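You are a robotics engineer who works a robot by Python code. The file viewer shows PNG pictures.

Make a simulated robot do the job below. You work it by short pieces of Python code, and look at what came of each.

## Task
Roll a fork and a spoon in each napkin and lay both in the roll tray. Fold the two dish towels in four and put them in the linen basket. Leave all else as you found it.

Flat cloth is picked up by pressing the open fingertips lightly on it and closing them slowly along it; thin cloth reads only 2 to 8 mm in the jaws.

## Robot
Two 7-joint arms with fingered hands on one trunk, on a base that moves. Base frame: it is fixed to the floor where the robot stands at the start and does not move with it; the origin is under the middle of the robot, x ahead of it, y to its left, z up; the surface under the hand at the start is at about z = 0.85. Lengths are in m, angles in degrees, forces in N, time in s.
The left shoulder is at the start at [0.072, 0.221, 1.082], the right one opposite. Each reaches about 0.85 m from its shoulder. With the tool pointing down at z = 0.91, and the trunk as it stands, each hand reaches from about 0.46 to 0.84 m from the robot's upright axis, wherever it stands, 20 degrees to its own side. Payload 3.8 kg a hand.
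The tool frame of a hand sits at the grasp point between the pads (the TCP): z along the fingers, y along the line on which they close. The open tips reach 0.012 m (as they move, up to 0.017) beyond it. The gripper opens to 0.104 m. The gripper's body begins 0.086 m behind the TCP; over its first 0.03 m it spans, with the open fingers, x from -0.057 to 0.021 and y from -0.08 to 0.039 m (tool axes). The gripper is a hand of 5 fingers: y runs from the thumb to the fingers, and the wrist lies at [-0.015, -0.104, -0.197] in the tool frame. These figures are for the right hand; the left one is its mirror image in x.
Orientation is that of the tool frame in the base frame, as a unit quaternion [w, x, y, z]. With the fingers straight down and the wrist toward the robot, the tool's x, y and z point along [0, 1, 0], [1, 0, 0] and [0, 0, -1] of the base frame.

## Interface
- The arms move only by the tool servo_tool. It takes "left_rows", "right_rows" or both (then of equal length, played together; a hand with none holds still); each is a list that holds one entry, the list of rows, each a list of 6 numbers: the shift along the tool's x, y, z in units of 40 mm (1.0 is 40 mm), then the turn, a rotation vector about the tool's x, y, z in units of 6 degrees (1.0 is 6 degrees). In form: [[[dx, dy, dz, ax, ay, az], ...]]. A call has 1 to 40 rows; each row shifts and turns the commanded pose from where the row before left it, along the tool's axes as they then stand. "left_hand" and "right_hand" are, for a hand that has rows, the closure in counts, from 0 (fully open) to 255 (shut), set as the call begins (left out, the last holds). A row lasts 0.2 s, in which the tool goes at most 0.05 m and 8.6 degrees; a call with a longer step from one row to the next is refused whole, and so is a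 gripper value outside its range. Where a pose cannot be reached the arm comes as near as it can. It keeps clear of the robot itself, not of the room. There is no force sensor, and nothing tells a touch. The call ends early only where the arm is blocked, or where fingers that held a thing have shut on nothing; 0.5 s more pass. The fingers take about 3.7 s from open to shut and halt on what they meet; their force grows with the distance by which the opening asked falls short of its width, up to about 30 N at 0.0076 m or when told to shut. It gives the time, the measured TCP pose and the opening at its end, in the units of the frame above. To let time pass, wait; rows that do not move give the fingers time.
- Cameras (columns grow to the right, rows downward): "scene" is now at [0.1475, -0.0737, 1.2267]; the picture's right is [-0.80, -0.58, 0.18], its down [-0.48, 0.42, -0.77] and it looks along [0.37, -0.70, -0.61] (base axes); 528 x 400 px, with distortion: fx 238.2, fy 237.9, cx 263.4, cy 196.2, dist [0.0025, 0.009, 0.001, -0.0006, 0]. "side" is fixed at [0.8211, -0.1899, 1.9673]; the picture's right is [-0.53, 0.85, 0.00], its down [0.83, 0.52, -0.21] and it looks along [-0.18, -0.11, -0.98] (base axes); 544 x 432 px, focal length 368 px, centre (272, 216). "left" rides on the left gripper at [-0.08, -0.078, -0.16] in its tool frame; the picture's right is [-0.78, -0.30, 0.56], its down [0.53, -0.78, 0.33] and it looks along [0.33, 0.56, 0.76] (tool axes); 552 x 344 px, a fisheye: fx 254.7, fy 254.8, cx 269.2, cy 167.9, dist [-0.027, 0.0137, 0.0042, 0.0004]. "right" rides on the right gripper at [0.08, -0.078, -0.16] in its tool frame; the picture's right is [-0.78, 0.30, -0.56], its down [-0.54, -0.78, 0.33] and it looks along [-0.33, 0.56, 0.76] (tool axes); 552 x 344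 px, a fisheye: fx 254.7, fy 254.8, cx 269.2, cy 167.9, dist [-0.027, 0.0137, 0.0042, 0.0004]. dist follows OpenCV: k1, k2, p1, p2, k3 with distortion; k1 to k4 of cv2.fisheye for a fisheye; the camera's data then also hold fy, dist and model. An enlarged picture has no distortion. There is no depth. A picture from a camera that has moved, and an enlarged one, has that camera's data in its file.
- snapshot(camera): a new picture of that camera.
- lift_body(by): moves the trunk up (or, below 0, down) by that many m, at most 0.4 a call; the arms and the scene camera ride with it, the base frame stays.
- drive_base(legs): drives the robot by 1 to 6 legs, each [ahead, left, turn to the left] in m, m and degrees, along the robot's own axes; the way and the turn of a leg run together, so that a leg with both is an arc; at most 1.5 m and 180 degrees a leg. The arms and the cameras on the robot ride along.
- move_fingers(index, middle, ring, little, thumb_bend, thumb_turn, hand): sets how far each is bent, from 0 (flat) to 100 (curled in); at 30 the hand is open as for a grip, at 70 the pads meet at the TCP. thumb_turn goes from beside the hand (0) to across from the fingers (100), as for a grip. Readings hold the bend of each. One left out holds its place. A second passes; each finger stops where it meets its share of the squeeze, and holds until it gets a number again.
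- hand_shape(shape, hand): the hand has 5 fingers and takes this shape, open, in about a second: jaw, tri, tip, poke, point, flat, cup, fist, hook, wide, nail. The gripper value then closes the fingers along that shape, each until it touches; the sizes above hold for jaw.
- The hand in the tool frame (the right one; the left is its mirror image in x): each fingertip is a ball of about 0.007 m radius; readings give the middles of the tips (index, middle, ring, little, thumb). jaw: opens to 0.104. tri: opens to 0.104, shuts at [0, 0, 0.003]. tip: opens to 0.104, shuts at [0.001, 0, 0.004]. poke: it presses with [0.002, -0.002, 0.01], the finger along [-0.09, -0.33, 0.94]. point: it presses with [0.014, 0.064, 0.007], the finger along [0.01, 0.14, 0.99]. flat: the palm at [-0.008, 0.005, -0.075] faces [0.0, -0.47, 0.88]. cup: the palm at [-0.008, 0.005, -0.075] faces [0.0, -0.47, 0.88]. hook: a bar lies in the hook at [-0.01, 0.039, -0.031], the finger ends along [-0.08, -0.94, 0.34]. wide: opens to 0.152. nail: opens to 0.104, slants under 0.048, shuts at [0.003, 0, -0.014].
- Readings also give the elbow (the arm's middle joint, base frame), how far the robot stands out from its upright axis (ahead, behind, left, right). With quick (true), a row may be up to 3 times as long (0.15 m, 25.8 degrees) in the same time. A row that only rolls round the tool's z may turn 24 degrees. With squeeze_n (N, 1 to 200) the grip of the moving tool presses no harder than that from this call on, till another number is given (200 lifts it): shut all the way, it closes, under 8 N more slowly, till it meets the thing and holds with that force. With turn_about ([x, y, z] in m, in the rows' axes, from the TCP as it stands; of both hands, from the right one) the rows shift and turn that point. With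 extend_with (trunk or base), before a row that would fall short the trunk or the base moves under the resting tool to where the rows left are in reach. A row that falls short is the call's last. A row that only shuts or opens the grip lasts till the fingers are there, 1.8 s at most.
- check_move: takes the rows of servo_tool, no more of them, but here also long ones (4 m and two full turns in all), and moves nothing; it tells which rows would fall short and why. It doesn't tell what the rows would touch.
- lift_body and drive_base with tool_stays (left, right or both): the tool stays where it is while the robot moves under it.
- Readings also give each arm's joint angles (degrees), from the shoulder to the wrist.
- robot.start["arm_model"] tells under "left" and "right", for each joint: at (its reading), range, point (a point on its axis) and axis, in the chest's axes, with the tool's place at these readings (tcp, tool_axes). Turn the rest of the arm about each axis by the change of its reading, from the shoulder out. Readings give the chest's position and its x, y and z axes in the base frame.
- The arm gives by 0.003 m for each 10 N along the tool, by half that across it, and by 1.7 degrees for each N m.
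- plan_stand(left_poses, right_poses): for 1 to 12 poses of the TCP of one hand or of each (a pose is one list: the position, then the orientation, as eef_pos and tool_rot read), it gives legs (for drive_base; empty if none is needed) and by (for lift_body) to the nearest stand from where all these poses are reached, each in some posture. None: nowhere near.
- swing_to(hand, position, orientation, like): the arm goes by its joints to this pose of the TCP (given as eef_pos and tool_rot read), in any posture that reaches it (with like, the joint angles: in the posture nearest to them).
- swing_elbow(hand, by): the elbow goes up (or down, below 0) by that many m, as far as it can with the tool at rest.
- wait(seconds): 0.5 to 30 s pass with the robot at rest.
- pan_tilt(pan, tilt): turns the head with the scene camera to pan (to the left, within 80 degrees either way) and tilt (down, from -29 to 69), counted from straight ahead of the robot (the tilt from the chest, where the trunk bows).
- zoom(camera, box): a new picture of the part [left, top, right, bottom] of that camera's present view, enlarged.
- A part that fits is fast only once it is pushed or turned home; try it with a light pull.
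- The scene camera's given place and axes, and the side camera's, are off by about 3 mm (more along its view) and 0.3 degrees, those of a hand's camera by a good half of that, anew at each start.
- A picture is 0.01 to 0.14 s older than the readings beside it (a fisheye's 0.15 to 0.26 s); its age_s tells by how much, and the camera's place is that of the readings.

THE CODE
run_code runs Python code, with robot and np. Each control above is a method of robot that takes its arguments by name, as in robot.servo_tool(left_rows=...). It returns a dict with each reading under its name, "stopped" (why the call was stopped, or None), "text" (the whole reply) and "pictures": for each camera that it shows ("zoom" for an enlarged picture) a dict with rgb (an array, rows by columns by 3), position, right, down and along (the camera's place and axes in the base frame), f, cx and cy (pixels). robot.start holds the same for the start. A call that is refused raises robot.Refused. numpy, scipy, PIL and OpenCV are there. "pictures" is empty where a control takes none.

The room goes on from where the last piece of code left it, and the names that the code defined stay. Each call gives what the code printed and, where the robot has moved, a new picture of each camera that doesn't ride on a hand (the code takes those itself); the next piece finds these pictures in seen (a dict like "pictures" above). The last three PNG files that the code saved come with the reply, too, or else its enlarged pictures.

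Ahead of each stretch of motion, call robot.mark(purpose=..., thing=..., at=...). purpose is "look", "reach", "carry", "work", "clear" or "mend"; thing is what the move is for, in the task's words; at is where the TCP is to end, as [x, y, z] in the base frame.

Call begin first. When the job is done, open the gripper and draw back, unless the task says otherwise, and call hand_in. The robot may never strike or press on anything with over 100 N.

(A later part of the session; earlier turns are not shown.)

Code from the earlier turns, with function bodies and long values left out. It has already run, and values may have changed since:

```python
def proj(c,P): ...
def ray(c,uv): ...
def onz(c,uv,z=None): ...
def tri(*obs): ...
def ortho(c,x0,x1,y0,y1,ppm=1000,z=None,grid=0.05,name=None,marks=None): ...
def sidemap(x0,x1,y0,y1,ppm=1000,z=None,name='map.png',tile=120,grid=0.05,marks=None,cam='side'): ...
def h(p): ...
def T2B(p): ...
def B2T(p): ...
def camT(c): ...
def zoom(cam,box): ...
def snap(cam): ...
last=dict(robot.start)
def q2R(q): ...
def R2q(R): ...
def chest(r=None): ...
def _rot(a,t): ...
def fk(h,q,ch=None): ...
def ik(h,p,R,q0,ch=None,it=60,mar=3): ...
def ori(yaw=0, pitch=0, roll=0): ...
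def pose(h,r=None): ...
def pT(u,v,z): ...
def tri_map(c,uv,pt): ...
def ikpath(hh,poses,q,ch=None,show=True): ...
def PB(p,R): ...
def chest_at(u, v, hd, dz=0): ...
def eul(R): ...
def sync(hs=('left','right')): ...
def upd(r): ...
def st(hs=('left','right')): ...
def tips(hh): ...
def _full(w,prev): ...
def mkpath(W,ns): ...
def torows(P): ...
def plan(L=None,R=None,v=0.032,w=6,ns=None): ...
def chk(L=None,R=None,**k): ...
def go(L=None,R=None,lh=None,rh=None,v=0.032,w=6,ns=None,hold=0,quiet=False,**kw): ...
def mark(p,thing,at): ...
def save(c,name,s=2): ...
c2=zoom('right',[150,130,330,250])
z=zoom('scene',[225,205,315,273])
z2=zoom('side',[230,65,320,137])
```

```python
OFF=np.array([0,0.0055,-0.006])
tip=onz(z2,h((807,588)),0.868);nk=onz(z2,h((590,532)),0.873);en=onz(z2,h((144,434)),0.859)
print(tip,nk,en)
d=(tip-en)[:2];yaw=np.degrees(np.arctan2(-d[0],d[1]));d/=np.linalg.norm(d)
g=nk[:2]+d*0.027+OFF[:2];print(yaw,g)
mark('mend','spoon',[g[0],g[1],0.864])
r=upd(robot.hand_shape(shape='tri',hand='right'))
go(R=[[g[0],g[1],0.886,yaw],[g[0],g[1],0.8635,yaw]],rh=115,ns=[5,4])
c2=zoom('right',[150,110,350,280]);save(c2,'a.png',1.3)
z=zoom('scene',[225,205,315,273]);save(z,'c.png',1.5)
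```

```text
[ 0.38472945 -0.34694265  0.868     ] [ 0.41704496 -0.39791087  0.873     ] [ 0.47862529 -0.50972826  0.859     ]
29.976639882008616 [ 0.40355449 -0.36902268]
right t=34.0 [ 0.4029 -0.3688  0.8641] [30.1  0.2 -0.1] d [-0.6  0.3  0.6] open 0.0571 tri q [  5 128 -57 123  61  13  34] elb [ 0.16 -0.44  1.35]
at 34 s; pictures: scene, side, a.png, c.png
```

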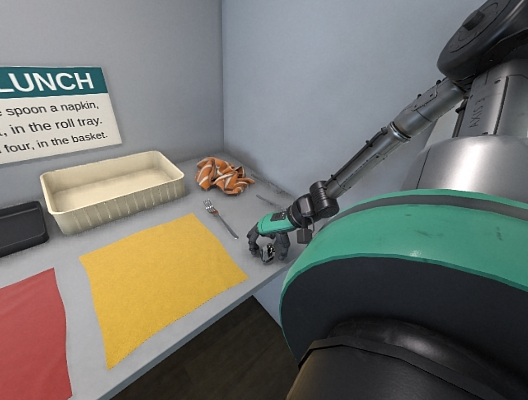

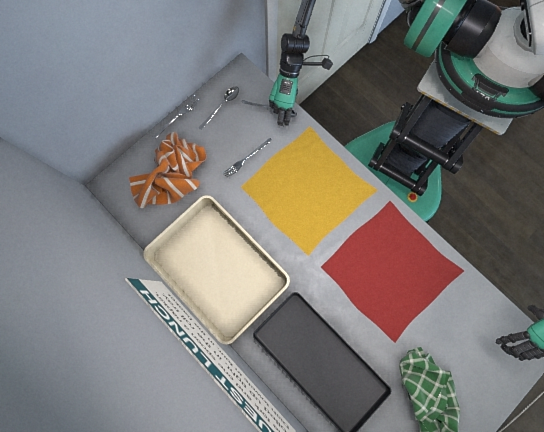

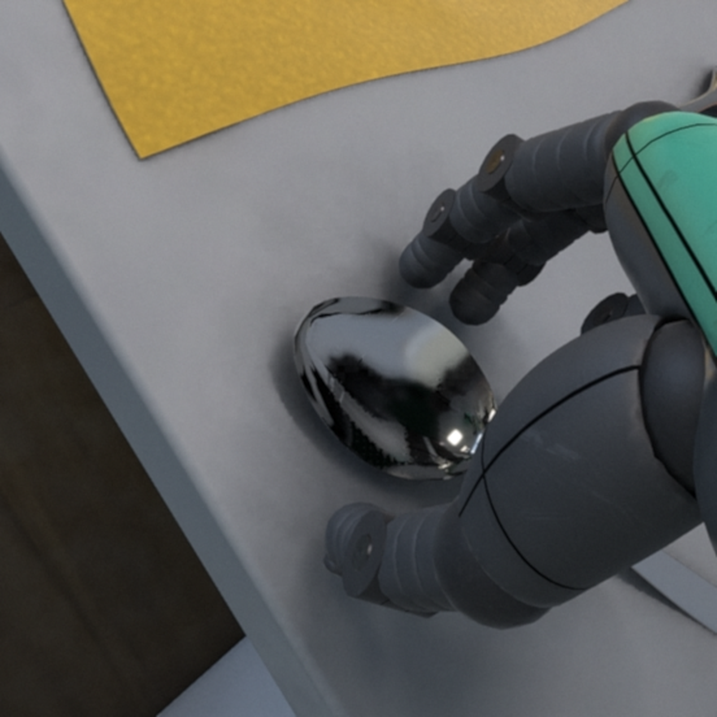

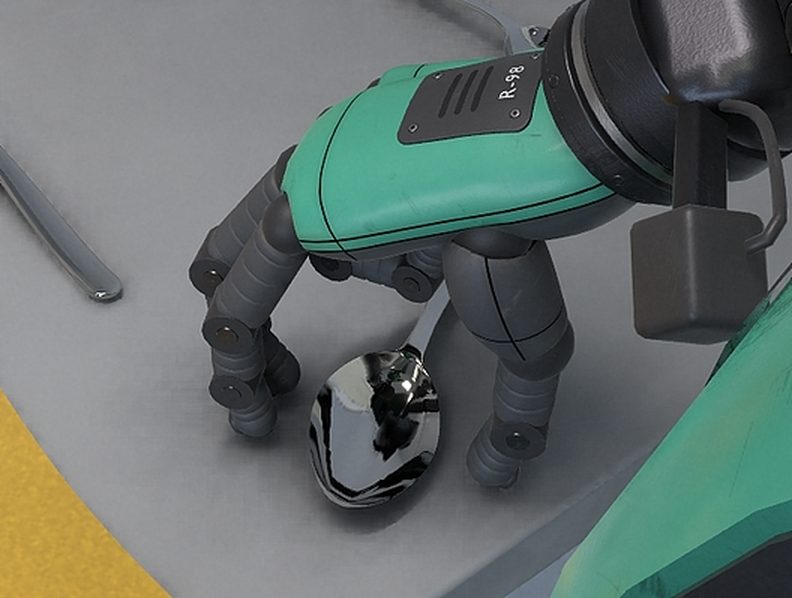

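```python
go(R=[[]],rh=200,ns=[5],squeeze_n=7)
print(last['right_fingertips'],last['right_bend'])
z=zoom('scene',[215,195,335,286]);save(z,'b.png',1.5)
mark('carry','spoon',[0.468,-0.09,0.87])
go(R=[[0.408,-0.367,0.897,27]],v=0.008)
print(last['right_fingertips'],last['right_bend'])
c2=zoom('right',[150,110,350,280]);save(c2,'a.png',1.3)
z=zoom('scene',[215,195,335,286]);save(z,'c.png',1.5)
```

```text
right t=36.1 [ 0.403  -0.3685  0.8641] [30.1  0.1 -0.2] d [-0.6  0.5  0.6] open 0.0206 tri q [  5 128 -57 123  61  13  34] elb [ 0.16 -0.44  1.35]
[[0.0086, 0.0164, 0.0039], [-0.0088, 0.016, 0.0035], [-0.0245, -0.0067, -0.0607], [-0.0364, -0.0061, -0.0653], [0.0004, -0.0169, 0.0011]] [63.0, 63.0, 98.0, 99.0, 62.0, 100.0]
STOPPED: stopped in row 5 (right hand): the held thing left the tool; the commanded pose is now the measured one
right t=37.5 [ 0.4079 -0.3676  0.8986] [27.   0.  -0.2] d [0. 0. 0.] open 0.0229 tri q [  6 135 -56 126  63  14  39] elb [ 0.16 -0.42  1.38]
time: 37.5
left_eef_pos: [0.568, 0.3581, 1.0315]
left_tool_rot: [0.001, 0.784, 0.621, 0.0]
left_opening: 0.1037
left_shape: jaw
left_bend: [30.0, 30.0, 30.0, 30.0, 30.0, 97.0]
left_fingertips: [[-0.0056, 0.0579, 0.0033], [0.0107, 0.0592, 0.0044], [0.0272, 0.0593, 0.0], [0.0428, 0.057, -0.0187], [-0.0004, -0.0598, 0.0021]]
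left_joint angles: [67.7, 67.9, -49.3, 93.8, 75.5, -68.3, 8.1]
left_elbow: [
[[0.0095, 0.018, 0.0045], [-0.0089, 0.0182, 0.004], [-0.0249, -0.0072, -0.0559], [-0.0358, -0.0078, -0.0621], [0.0, -0.0193, 0.0035]] [62.0, 62.0, 95.0, 96.0, 62.0, 100.0]
at 37 s; pictures: scene, side, b.png, a.png, c.png
```

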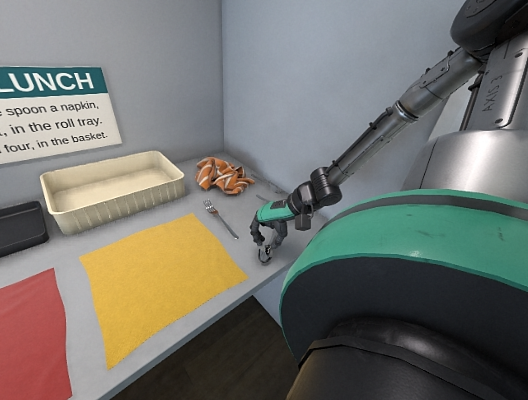

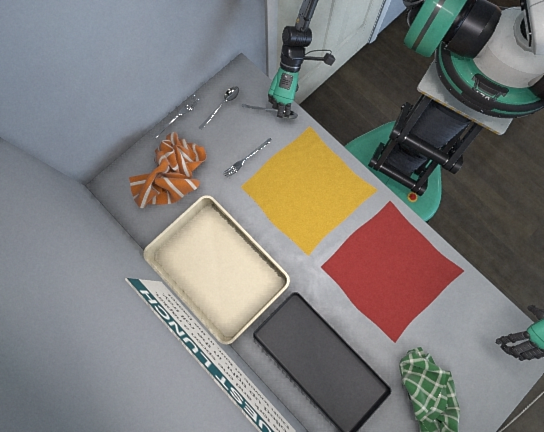

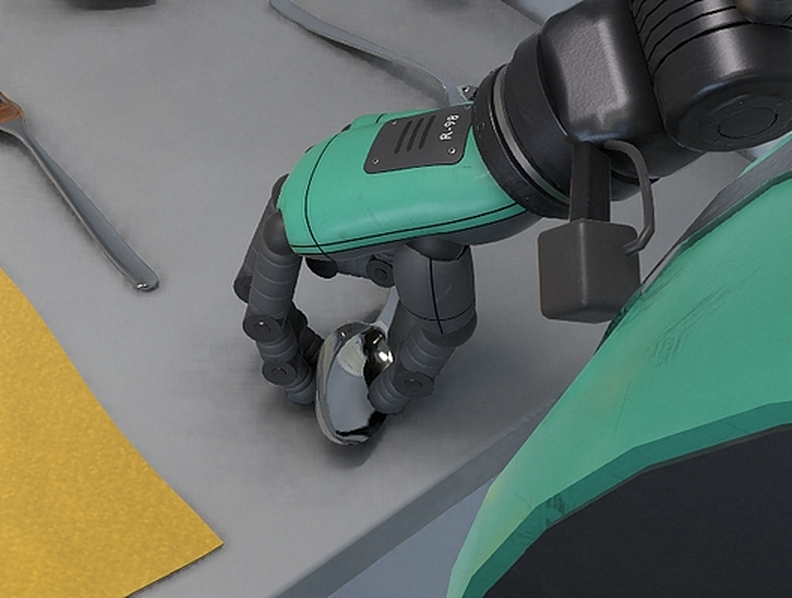

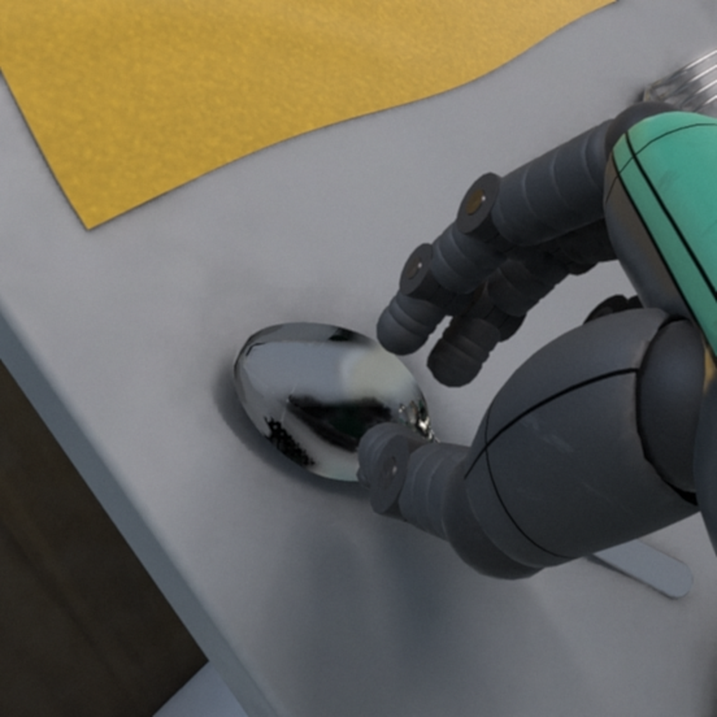

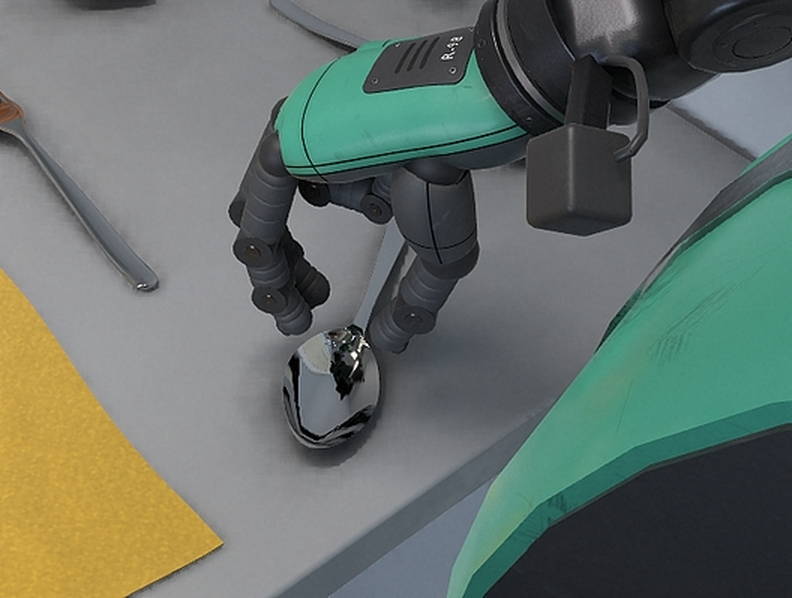

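```python
def cutline(c,roi=None,show=None):
    pass
z2=zoom('side',[230,65,320,137]);save(z2,'a.png',1.5)
nk=onz(z,(np.array([356,331])+.5)/1.5-.5,0.873);tip=onz(z,(np.array([318,446])+.5)/1.5-.5,0.868)
print(nk,tip)
d=(tip-nk)[:2];yaw=np.degrees(np.arctan2(-d[0],d[1]));print(yaw)
print(onz(c2,(np.array([686,585])+.5)/1.3-.5,0.853),onz(c2,(np.array([243,345])+.5)/1.3-.5,0.862))
```

```text
[ 0.41969297 -0.39222055  0.873     ] [ 0.38728804 -0.34336093  0.868     ]
33.553334360222046
[ 0.48784154 -0.49226584  0.853     ] [ 0.39498799 -0.33216017  0.862     ]
at 37 s; pictures: a.png
```

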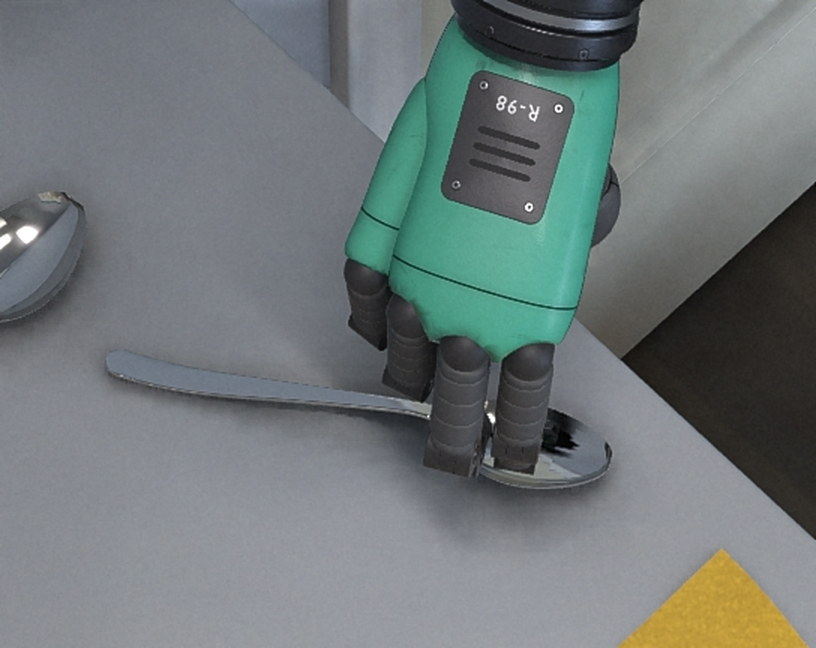

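```python
mark('mend','spoon',[0.407,-0.365,0.86])
go(R=[[0.407,-0.3655,0.887,32,-2,0],[0.407,-0.3655,0.859,32,-2,0]],rh=120,ns=[5,5],squeeze_n=30)
print(last['right_fingertips'],last['right_bend']);print(tips('right').round(4))
z=zoom('scene',[225,205,315,273]);save(z,'c.png',1.5)
```

```text
right t=39.8 [ 0.4071 -0.3651  0.8621] [31.9 -2.   0. ] d [0.1 0.4 3.1] open 0.0536 tri q [  6 126 -58 122  60  15  33] elb [ 0.16 -0.45  1.34]
[[0.0095, 0.0345, 0.0045], [-0.0094, 0.0341, 0.0041], [-0.0242, -0.0069, -0.0553], [-0.0374, -0.0077, -0.0618], [0.0004, -0.0363, 0.0032]] [49.0, 49.0, 95.0, 96.0, 50.0, 100.0]
[[ 0.4315 -0.3387  0.8588]
 [ 0.4411 -0.355   0.8592]
 [ 0.4124 -0.3903  0.9171]
 [ 0.4185 -0.402   0.9236]
 [ 0.3762 -0.3839  0.8577]]
at 40 s; pictures: scene, side, c.png
```

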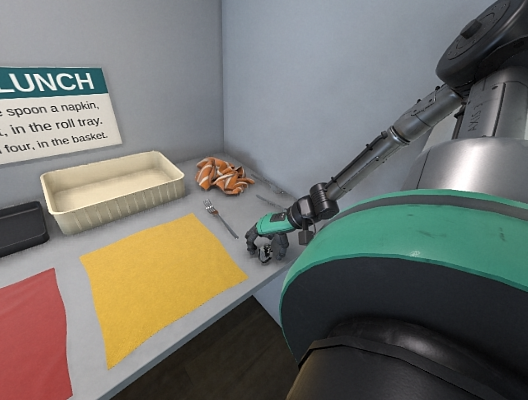

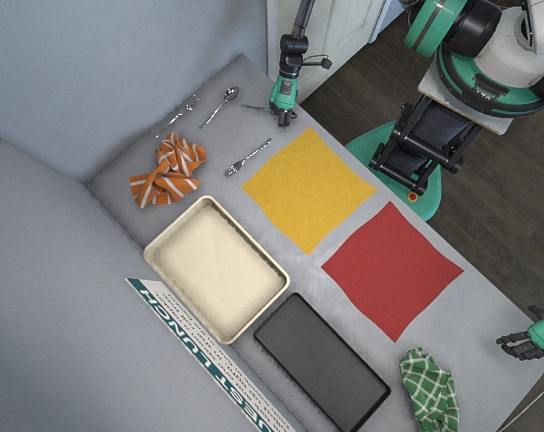

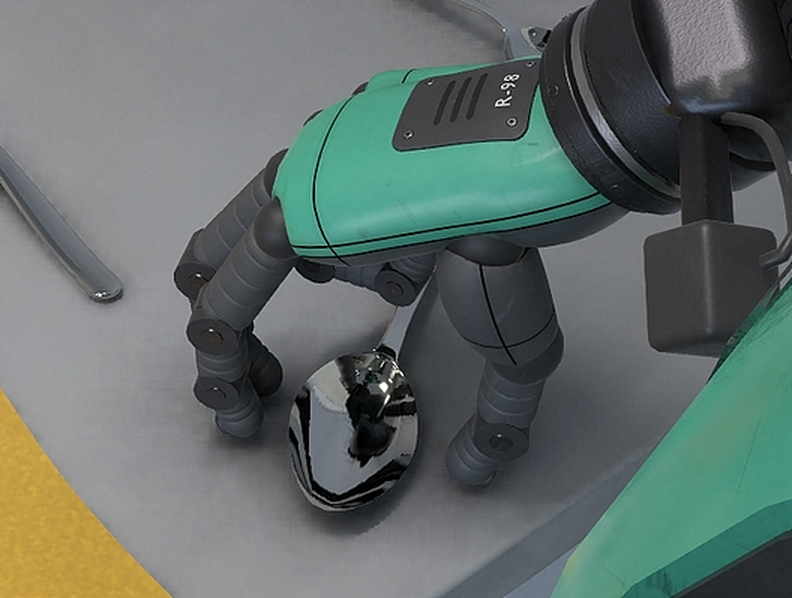

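```python
go(R=[[None,None,0.8608]],rh=255,ns=[9],squeeze_n=7)
print(last['right_fingertips'],last['right_bend'])
z=zoom('scene',[225,205,315,273]);save(z,'c.png',1.5)
c2=zoom('right',[150,110,350,280]);save(c2,'a.png',1.3)
```

```text
right t=44.3 [ 0.4067 -0.3653  0.8617] [31.9 -2.   0. ] d [-0.3  0.2  0.9] open 0.0029 tri q [  6 126 -58 122  60  15  33] elb [ 0.16 -0.45  1.34]
[[0.0077, -0.0024, 0.0035], [-0.0091, -0.0012, 0.0021], [-0.0257, -0.0063, -0.0631], [-0.0373, -0.0072, -0.0681], [-0.0004, -0.0188, 0.002]] [71.0, 72.0, 100.0, 100.0, 62.0, 100.0]
at 44 s; pictures: scene, side, c.png, a.png
```

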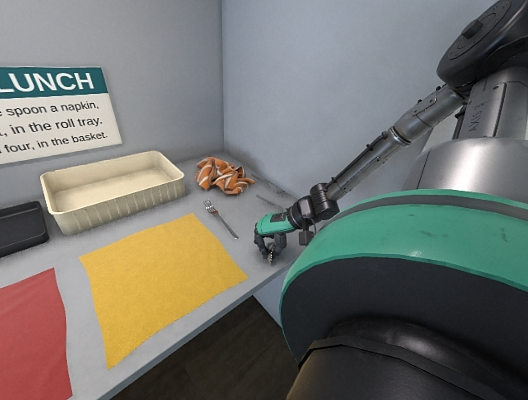

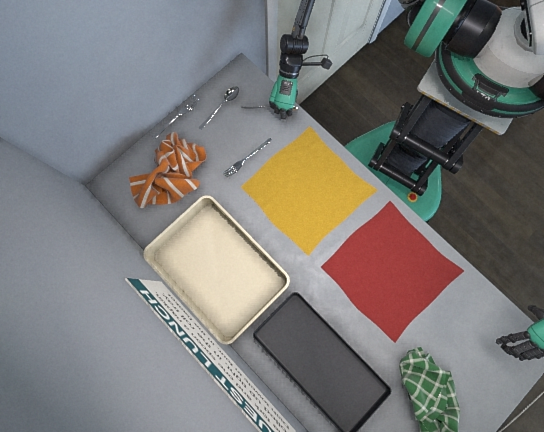

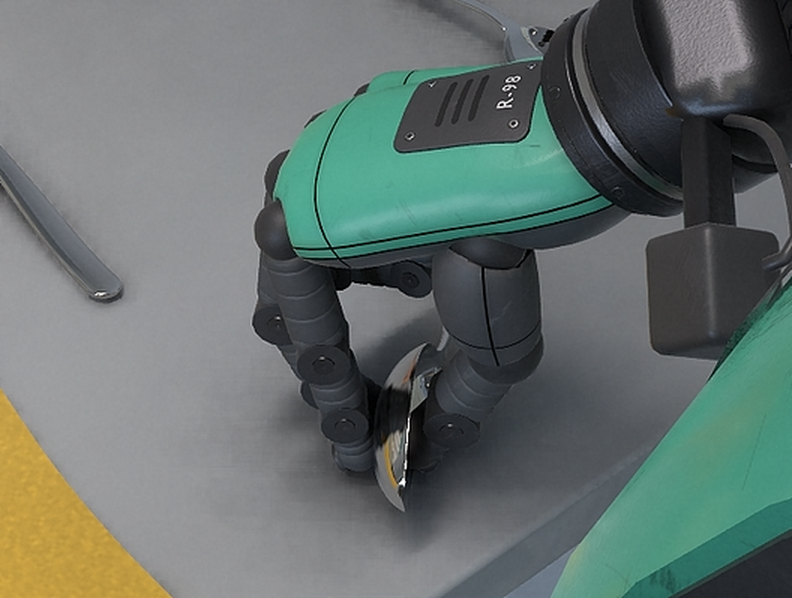

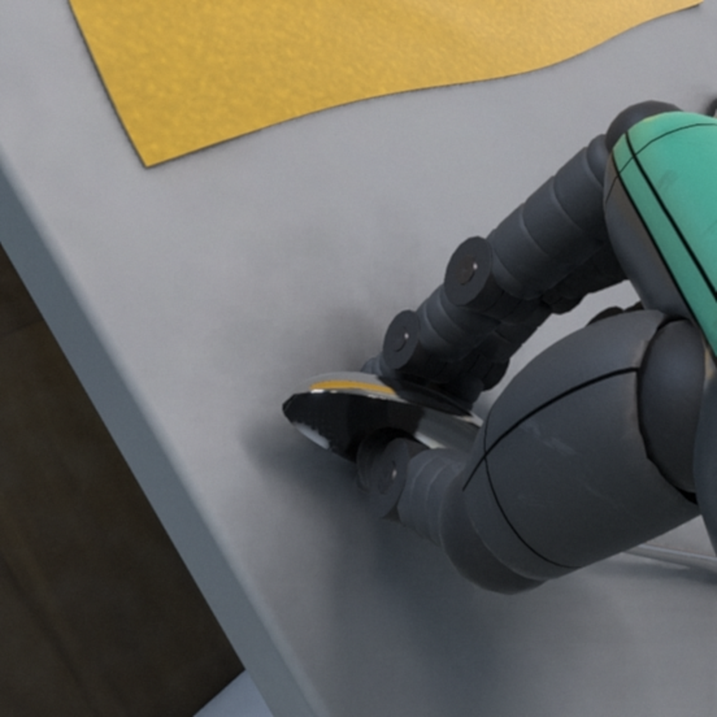

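```python
mark('carry','spoon',[0.468,-0.09,0.87])
go(R=[[0.412,-0.364,0.893,29]],v=0.007)
print(last['right_fingertips'],last['right_bend'])
z=zoom('scene',[215,195,335,286]);save(z,'c.png',1.5)
z2=zoom('side',[230,65,320,137]);save(z2,'b.png',1.5)
c2=zoom('right',[150,110,400,320]);save(c2,'a.png',1.3)
```

```text
right t=45.6 [ 0.4112 -0.364   0.8929] [29.3 -1.9 -0. ] d [-0.8 -0.  -0.1] open 0.0 tri q [  6 132 -57 125  61  16  38] elb [ 0.15 -0.43  1.37]
[[0.0077, -0.0024, 0.0035], [-0.0082, -0.0021, 0.0028], [-0.0253, -0.004, -0.0649], [-0.0374, -0.0057, -0.0692], [0.0004, -0.016, 0.0033]] [71.0, 72.0, 100.0, 100.0, 63.0, 100.0]
at 46 s; pictures: scene, side, c.png, b.png, a.png
```

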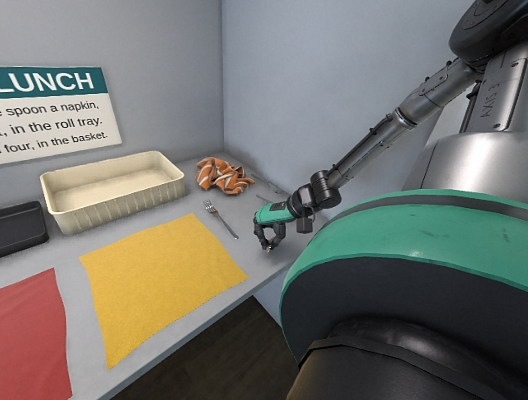

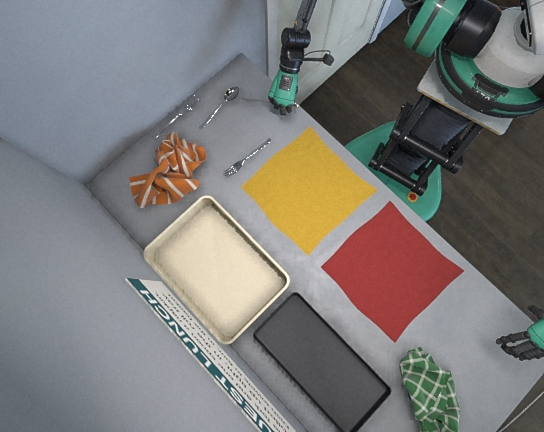

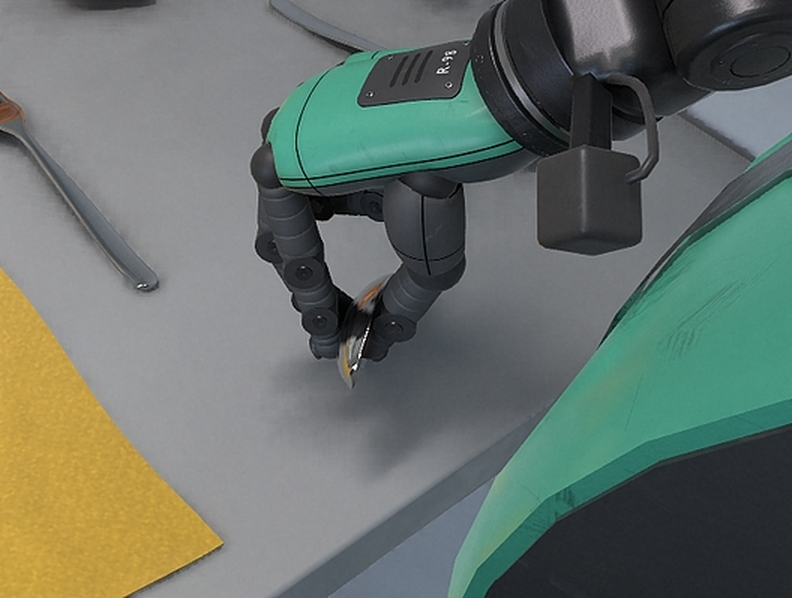

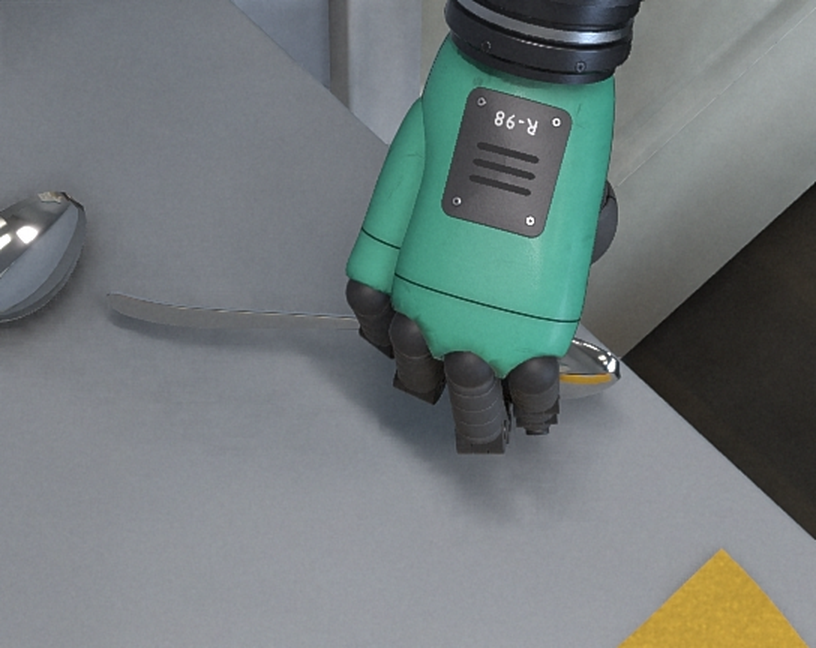

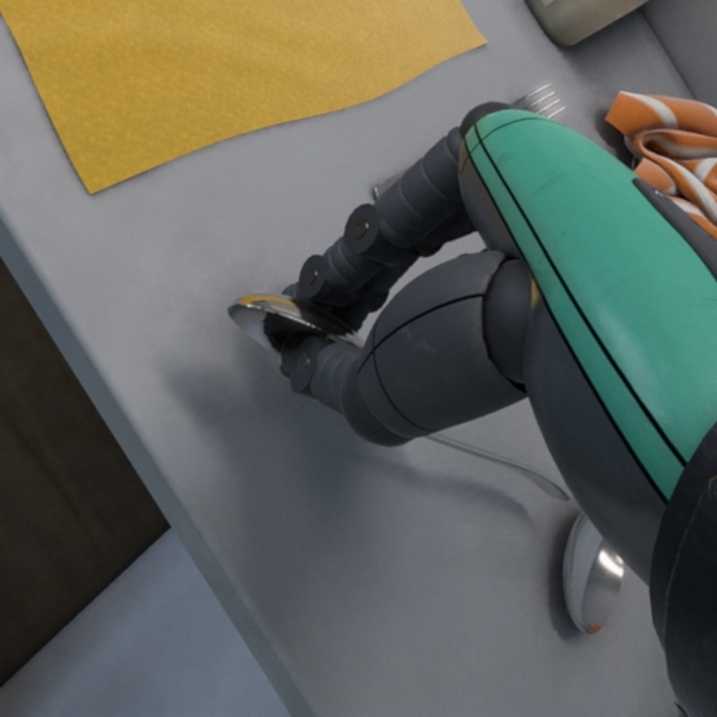

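```python
def px(p,s): return (np.array(p)+.5)/s-.5
e=tri((z2,px((108,297),1.5)),(c2,px((568,497),1.3)));t=tri((z2,px((620,372),1.5)),(z,px((352,388),1.5)));print(e,t)
mark('carry','spoon',[0.46,-0.089,0.866])
go(R=[[0.435,-0.32,0.925,22,2],[0.46,-0.12,0.915,3,10],[0.46,-0.089,0.893,0,12]],v=0.022)
print(last['right_fingertips'])
z2=zoom('side',[270,120,380,207]);save(z2,'b.png',1.5)
z=zoom('scene',[110,200,260,314]);save(z,'c.png',1.5)
c2=zoom('right',[150,110,400,320]);save(c2,'a.png',1.3)
```

```text
(array([ 0.47951339, -0.50305159,  0.87724269]), array([0.006, 0.006])) (array([ 0.37816777, -0.34920661,  0.90504666]), array([0.0007, 0.0007]))
right t=49.1 [ 0.4593 -0.0886  0.8929] [ 0.2 11.8  0.1] d [-0.7  0.4 -0.1] open 0.0008 tri q [-48 134  33 126  64 -52  98] elb [ 0.31 -0.36  1.3 ]
[[0.0084, -0.0009, 0.0031], [-0.0095, -0.0031, 0.0038], [-0.0253, -0.004, -0.0649], [-0.0374, -0.0057, -0.0692], [0.0004, -0.016, 0.0033]]
at 49 s; pictures: scene, side, b.png, c.png, a.png
```

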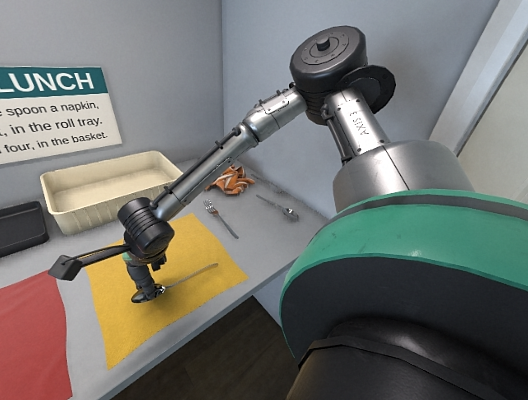

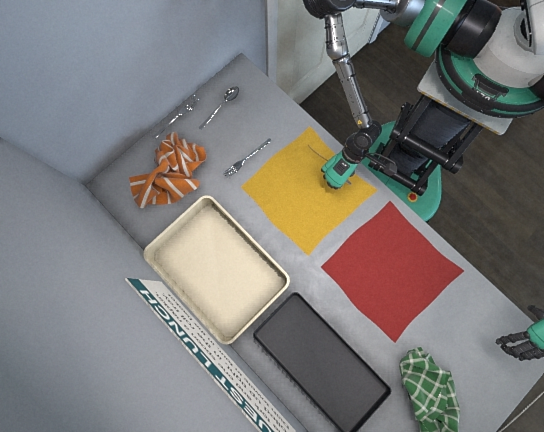

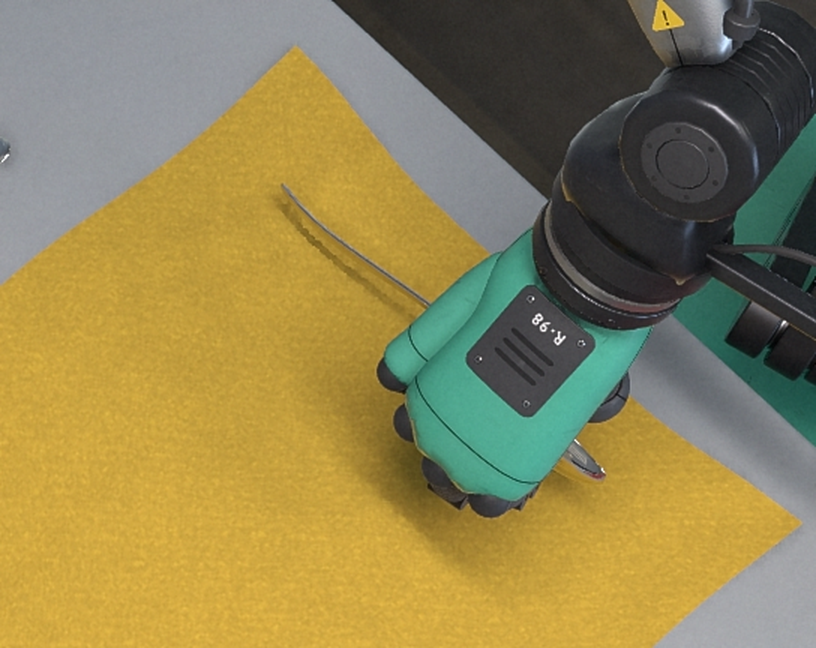

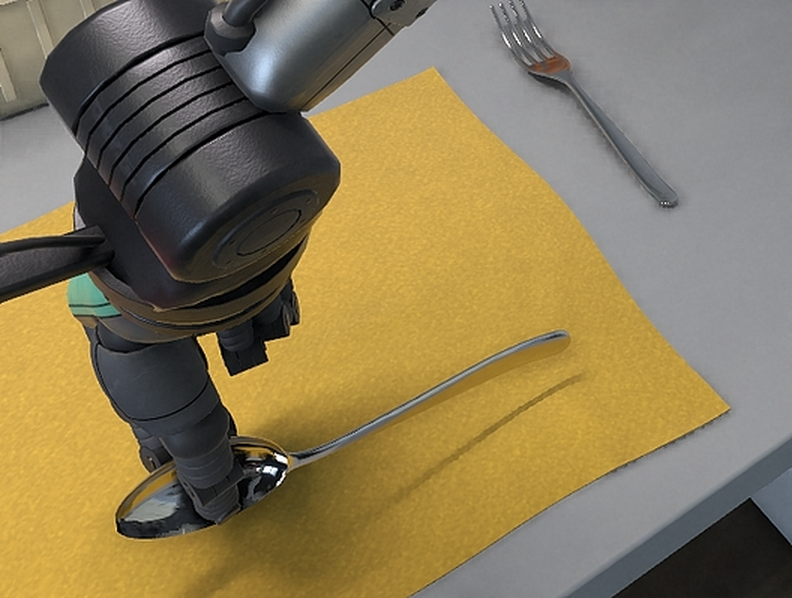

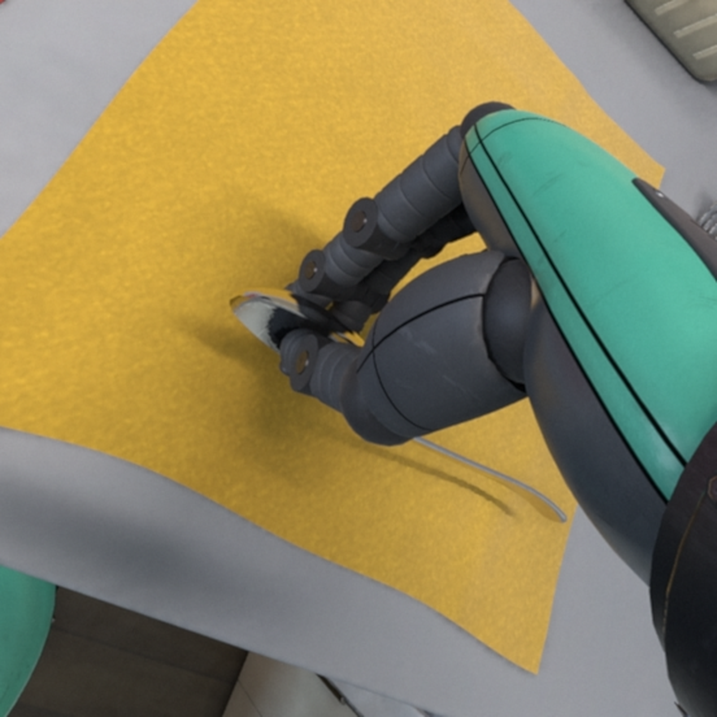

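```python
e=tri((z2,px((282,186),1.5)),(z,px((570,338),1.5)));t=tri((z2,px((603,476),1.5)),(z,px((116,527),1.5)));print(e,t)
du=0.452-(e[0][0]+t[0][0])/2;yaw=np.degrees(np.arctan2(-(t[0]-e[0])[0],(t[0]-e[0])[1]));print(du,yaw)
```

```text
(array([ 0.44074082, -0.24453718,  0.88349637]), array([0.0013, 0.0013])) (array([ 0.44766626, -0.05992252,  0.91066097]), array([0.0008, 0.0008]))
0.007796458455503086 -2.14832580325035
at 49 s; pictures: none, as the robot has not moved
```

```python
go(R=[[0.466,-0.086,0.8665,5,12]],v=0.008)
mark('clear','spoon',[0.475,-0.086,0.92])
go(R=[[0.469,-0.086,0.870,5,6],[0.472,-0.086,0.877,5,2]],rh=130,ns=[5,5],squeeze_n=30)
z=zoom('scene',[110,200,260,314]);save(z,'c.png',1.5)
c2=zoom('right',[150,110,400,320]);save(c2,'a.png',1.3)
```

```text
right t=50.4 [ 0.4653 -0.0856  0.8665] [ 5.2 12.  -0.1] d [-0.7  0.4 -0. ] open 0.0011 tri q [-52 136  32 122  60 -48  95] elb [ 0.33 -0.35  1.29]
right t=53.1 [ 0.4715 -0.0858  0.8768] [ 5.1  1.9 -0.1] d [-0.5  0.2 -0.2] open 0.051 tri q [-52 133  32 128  43 -54 107] elb [ 0.32 -0.36  1.28]
at 53 s; pictures: scene, side, c.png, a.png
```

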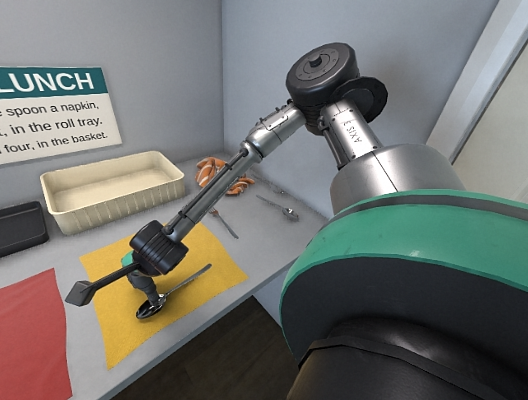

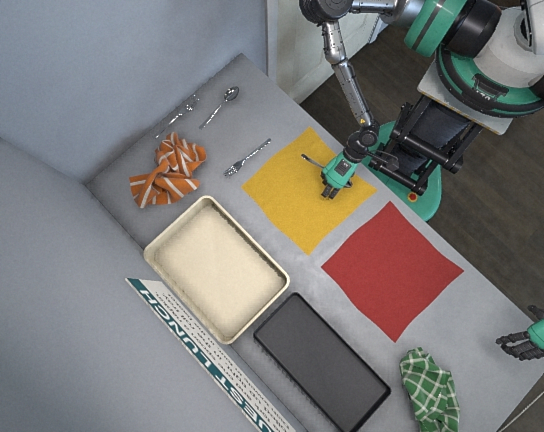

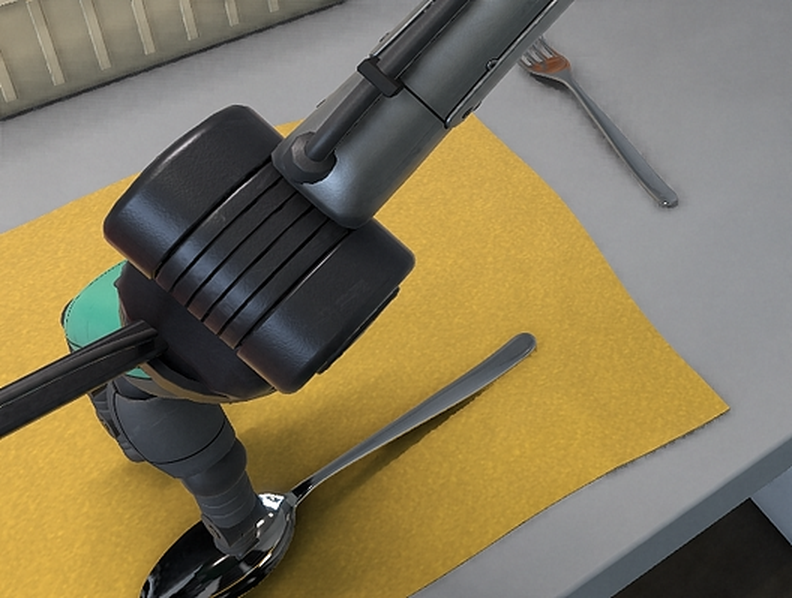

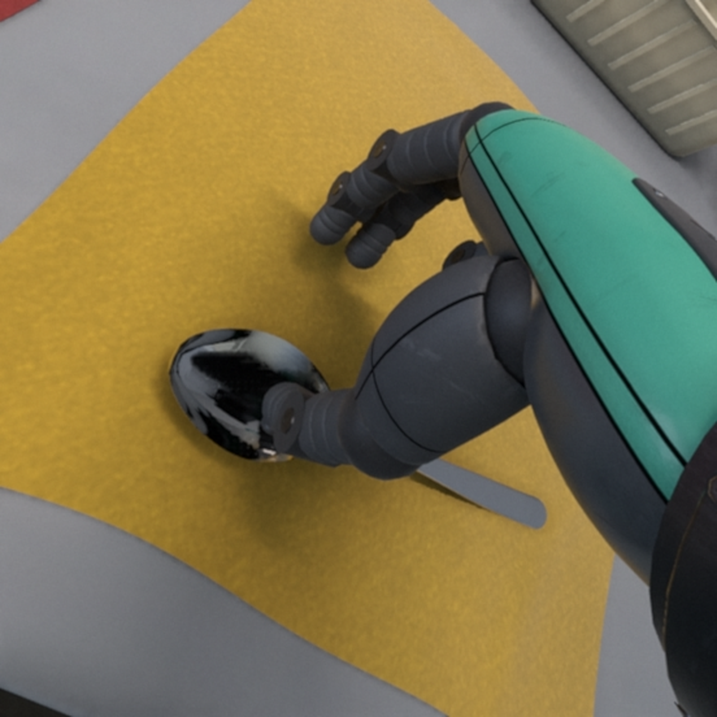

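```python
print(onz(z,px((530,340),1.5),0.861),onz(z,px((296,495),1.5),0.875))
print(onz(c2,px((543,516),1.3),0.855),onz(c2,px((174,352),1.3),0.864))
z=zoom('scene',[110,240,230,331]);save(z,'c.png',1.5)
print(tips('right').round(4))
```

```text
[ 0.46727906 -0.24001135  0.861     ] [ 0.44635794 -0.12055175  0.875     ]
[ 0.46667306 -0.22820659  0.855     ] [ 0.43815117 -0.05015664  0.864     ]
[[ 0.5028 -0.0738  0.8713]
 [ 0.5043 -0.0922  0.8717]
 [ 0.4685 -0.1116  0.9327]
 [ 0.4695 -0.1215  0.9386]
 [ 0.437  -0.0887  0.8745]]
at 53 s; pictures: c.png
```

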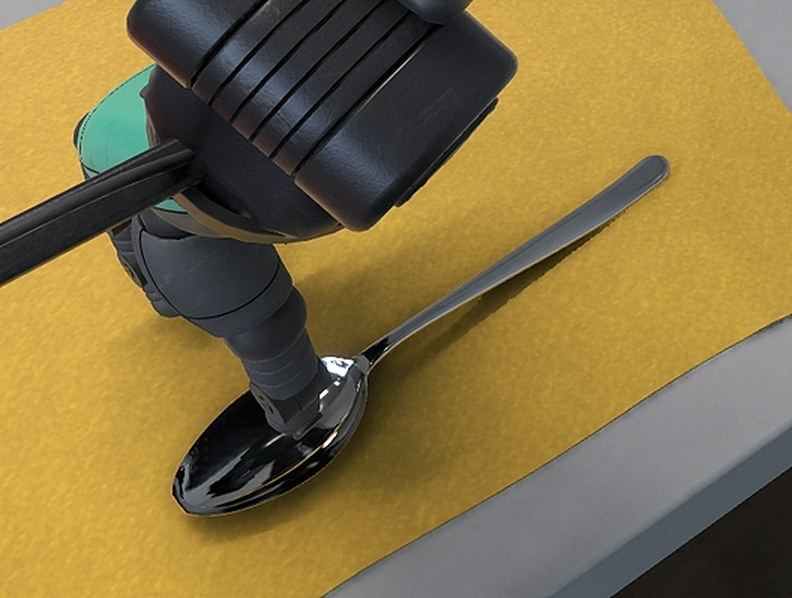

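```python
chk(R=[[0.475,-0.095,0.915,0,0,0],[0.57,-0.30,0.93,-80],[0.581,-0.347,0.87,-93],[0.581,-0.347,0.845,-93]])
_=ikpath('right',[([0.475,-0.095,0.915],ori(0)),([0.57,-0.3,0.93],ori(-80)),([0.581,-0.347,0.845],ori(-93))],np.array(last['right_joint angles']))
```

```text
rows 20
every row is in reach
right fingertips at the last pose, as now bent (base frame): [[0.484, -0.505, 0.842], [0.467, -0.5, 0.842], [0.462, -0.458, 0.901], [0.452, -0.454, 0.907], [0.494, -0.439, 0.842]]
[ 0.475 -0.095  0.915] err 0.0001 worst 0.0001 [-46. 130.  32. 132.  48. -59. 107.] elbow [ 0.3  -0.37  1.3 ]
[ 0.57 -0.3   0.93] err 0.0000 worst 0.0000 [-51. 128.  34.  97.  78. -85. 133.] elbow [ 0.31 -0.38  1.28]
[ 0.581 -0.347  0.845] err 0.0001 worst 0.0001 [-63. 135.  28.  82.  87. -74. 139.] elbow [ 0.34 -0.35  1.25]
at 53 s; pictures: scene, side
```

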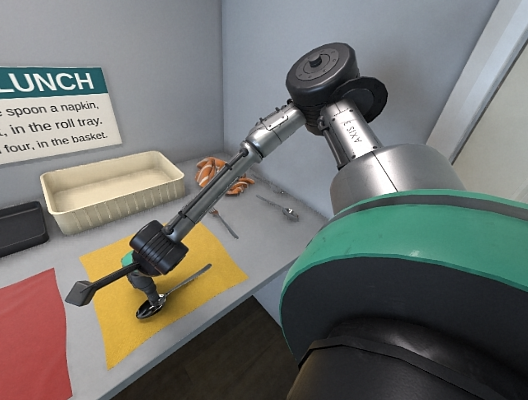

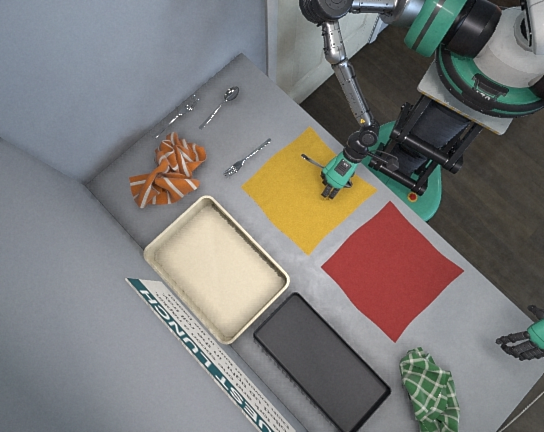

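```python
go(R=[[0.474,-0.089,0.90,3,0,0],[0.485,-0.115,0.92,-8]],v=0.02,quiet=True)
mark('reach','fork',[0.578,-0.347,0.845])
r=upd(robot.hand_shape(shape='nail',hand='right'))
go(R=[[0.565,-0.31,0.915,-80],[0.578,-0.347,0.868,-93]],rh=208,v=0.025)
print(last['right_fingertips']);print(tips('right').round(4))
z=zoom('scene',[175,175,275,251]);save(z,'c.png',1.5)
c2=zoom('right',[150,110,350,280]);save(c2,'a.png',1.5)
z2=zoom('side',[205,120,295,191]);save(z2,'b.png',1.5)
```

```text
right t=58.7 [ 0.5776 -0.3465  0.8682] [-93.   -0.1   0.1] d [-0.4  0.5  0.2] open 0.0189 nail q [-60 132  30  85  85 -78 139] elb [ 0.33 -0.36  1.25]
[[0.0028, 0.0166, -0.0137], [-0.0094, -0.004, -0.0476], [-0.0256, -0.0068, -0.0552], [-0.0366, -0.0088, -0.0619], [0.0032, -0.0169, -0.0159]]
[[ 0.5795 -0.3632  0.8819]
 [ 0.5683 -0.3419  0.9158]
 [ 0.5523 -0.3382  0.9233]
 [ 0.5414 -0.3356  0.93  ]
 [ 0.5817 -0.3297  0.8841]]
at 59 s; pictures: scene, side, c.png, a.png, b.png
```

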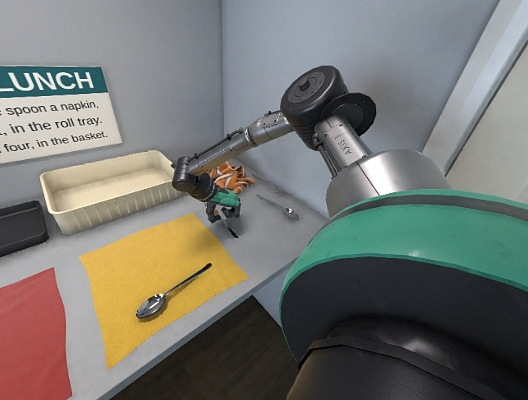

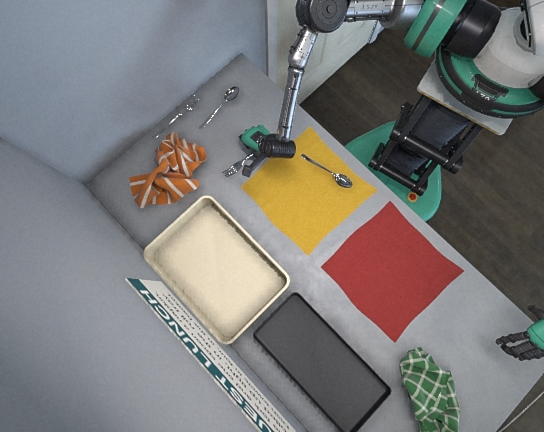

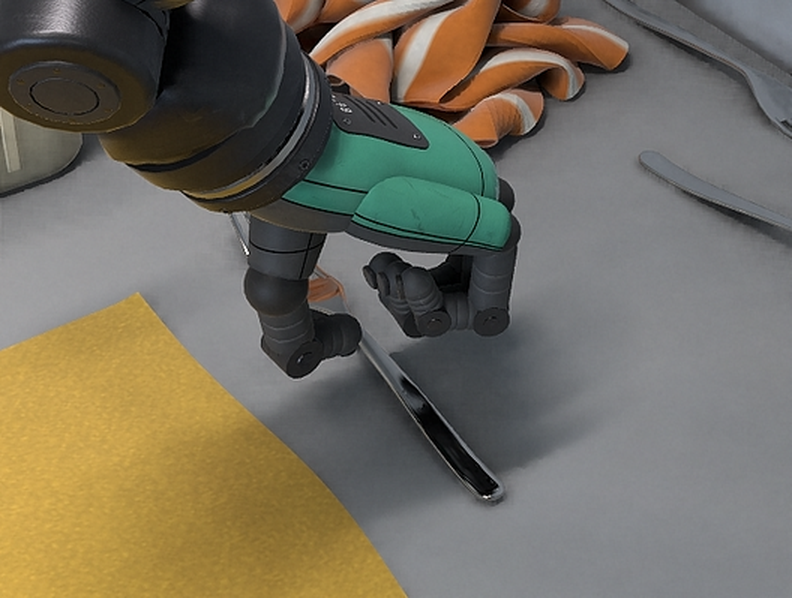

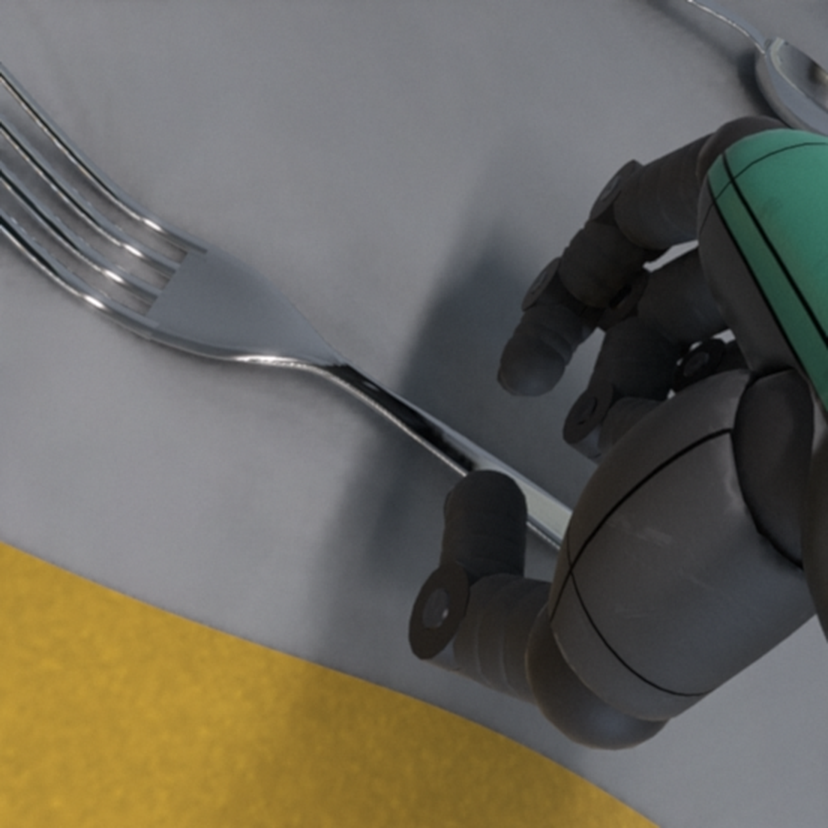

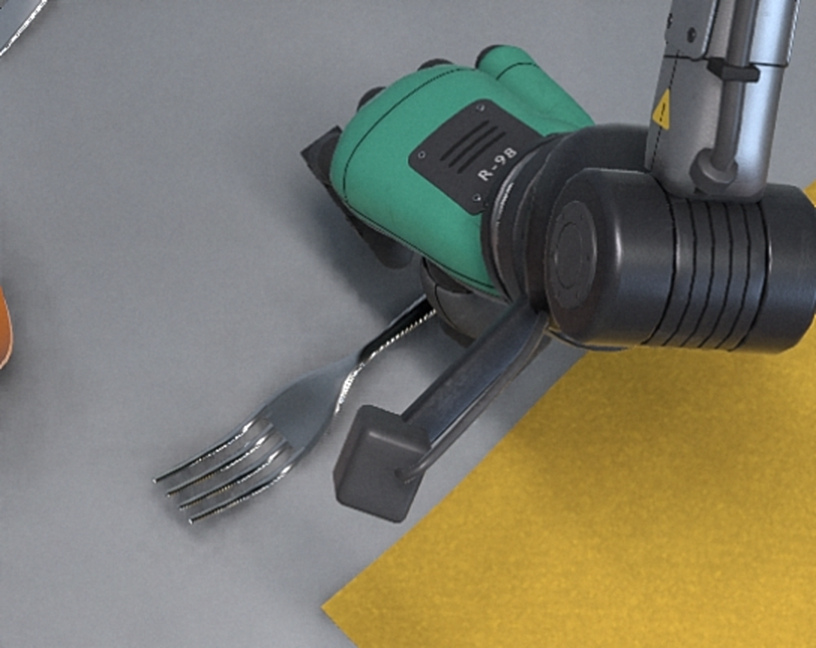

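```python
print(proj(c2,tips('right')[[0,4]])*1.5, proj(z,tips('right')[[0,4]])*1.5, proj(z2,tips('right')[[0,4]])*1.5)
print('index seen',onz(z2,px((397,250),1.5),0.887),'thumb seen',tri((z,px((343,334),1.5)),(c2,px((486,505),1.5))))
for p_,zq in [((340,368),0.858),((420,425),0.858),((550,520),0.856)]: print(onz(c2,px(p_,1.5),zq).round(4))
print(onz(z2,px((352,365),1.5),0.864),onz(z2,px((425,308),1.5),0.863))
```

```text
[[533.63046469 369.73194879]
 [488.93921637 514.64367899]] [[408.48935057 323.62110889]
 [330.07622424 349.43456892]] [[406.09338388 259.62107146]
 [468.26455515 326.64324794]]
index seen [ 0.58053242 -0.36622154  0.887     ] thumb seen (array([ 0.58314227, -0.33337843,  0.88653637]), array([0.003, 0.003]))
[ 0.6111 -0.3542  0.858 ]
[ 0.5897 -0.3513  0.858 ]
[ 0.5504 -0.3465  0.856 ]
[ 0.61571304 -0.35416458  0.864     ] [ 0.58263955 -0.35191157  0.863     ]
at 59 s; pictures: none, as the robot has not moved
```

```python
go(R=[[0.579,-0.349,0.8445]],v=0.006)
print(last['right_fingertips']);print(tips('right').round(4))
z=zoom('scene',[185,190,255,243]);save(z,'c.png',1.5)
c2=zoom('right',[200,150,320,270]);save(c2,'a.png',1.2)
```

```text
right t=60.0 [ 0.5785 -0.3485  0.8445] [-93.   -0.2   0. ] d [-0.5  0.5  0. ] open 0.0189 nail q [-64 133  30  83  84 -76 140] elb [ 0.33 -0.36  1.24]
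[[0.0028, 0.0166, -0.0137], [-0.0094, -0.004, -0.0476], [-0.0256, -0.0068, -0.0552], [-0.0366, -0.0088, -0.0619], [0.0032, -0.0169, -0.0159]]
[[ 0.5804 -0.3652  0.8583]
 [ 0.5693 -0.3438  0.8921]
 [ 0.5533 -0.3402  0.8997]
 [ 0.5424 -0.3375  0.9063]
 [ 0.5826 -0.3317  0.8603]]
at 60 s; pictures: scene, side, c.png, a.png
```

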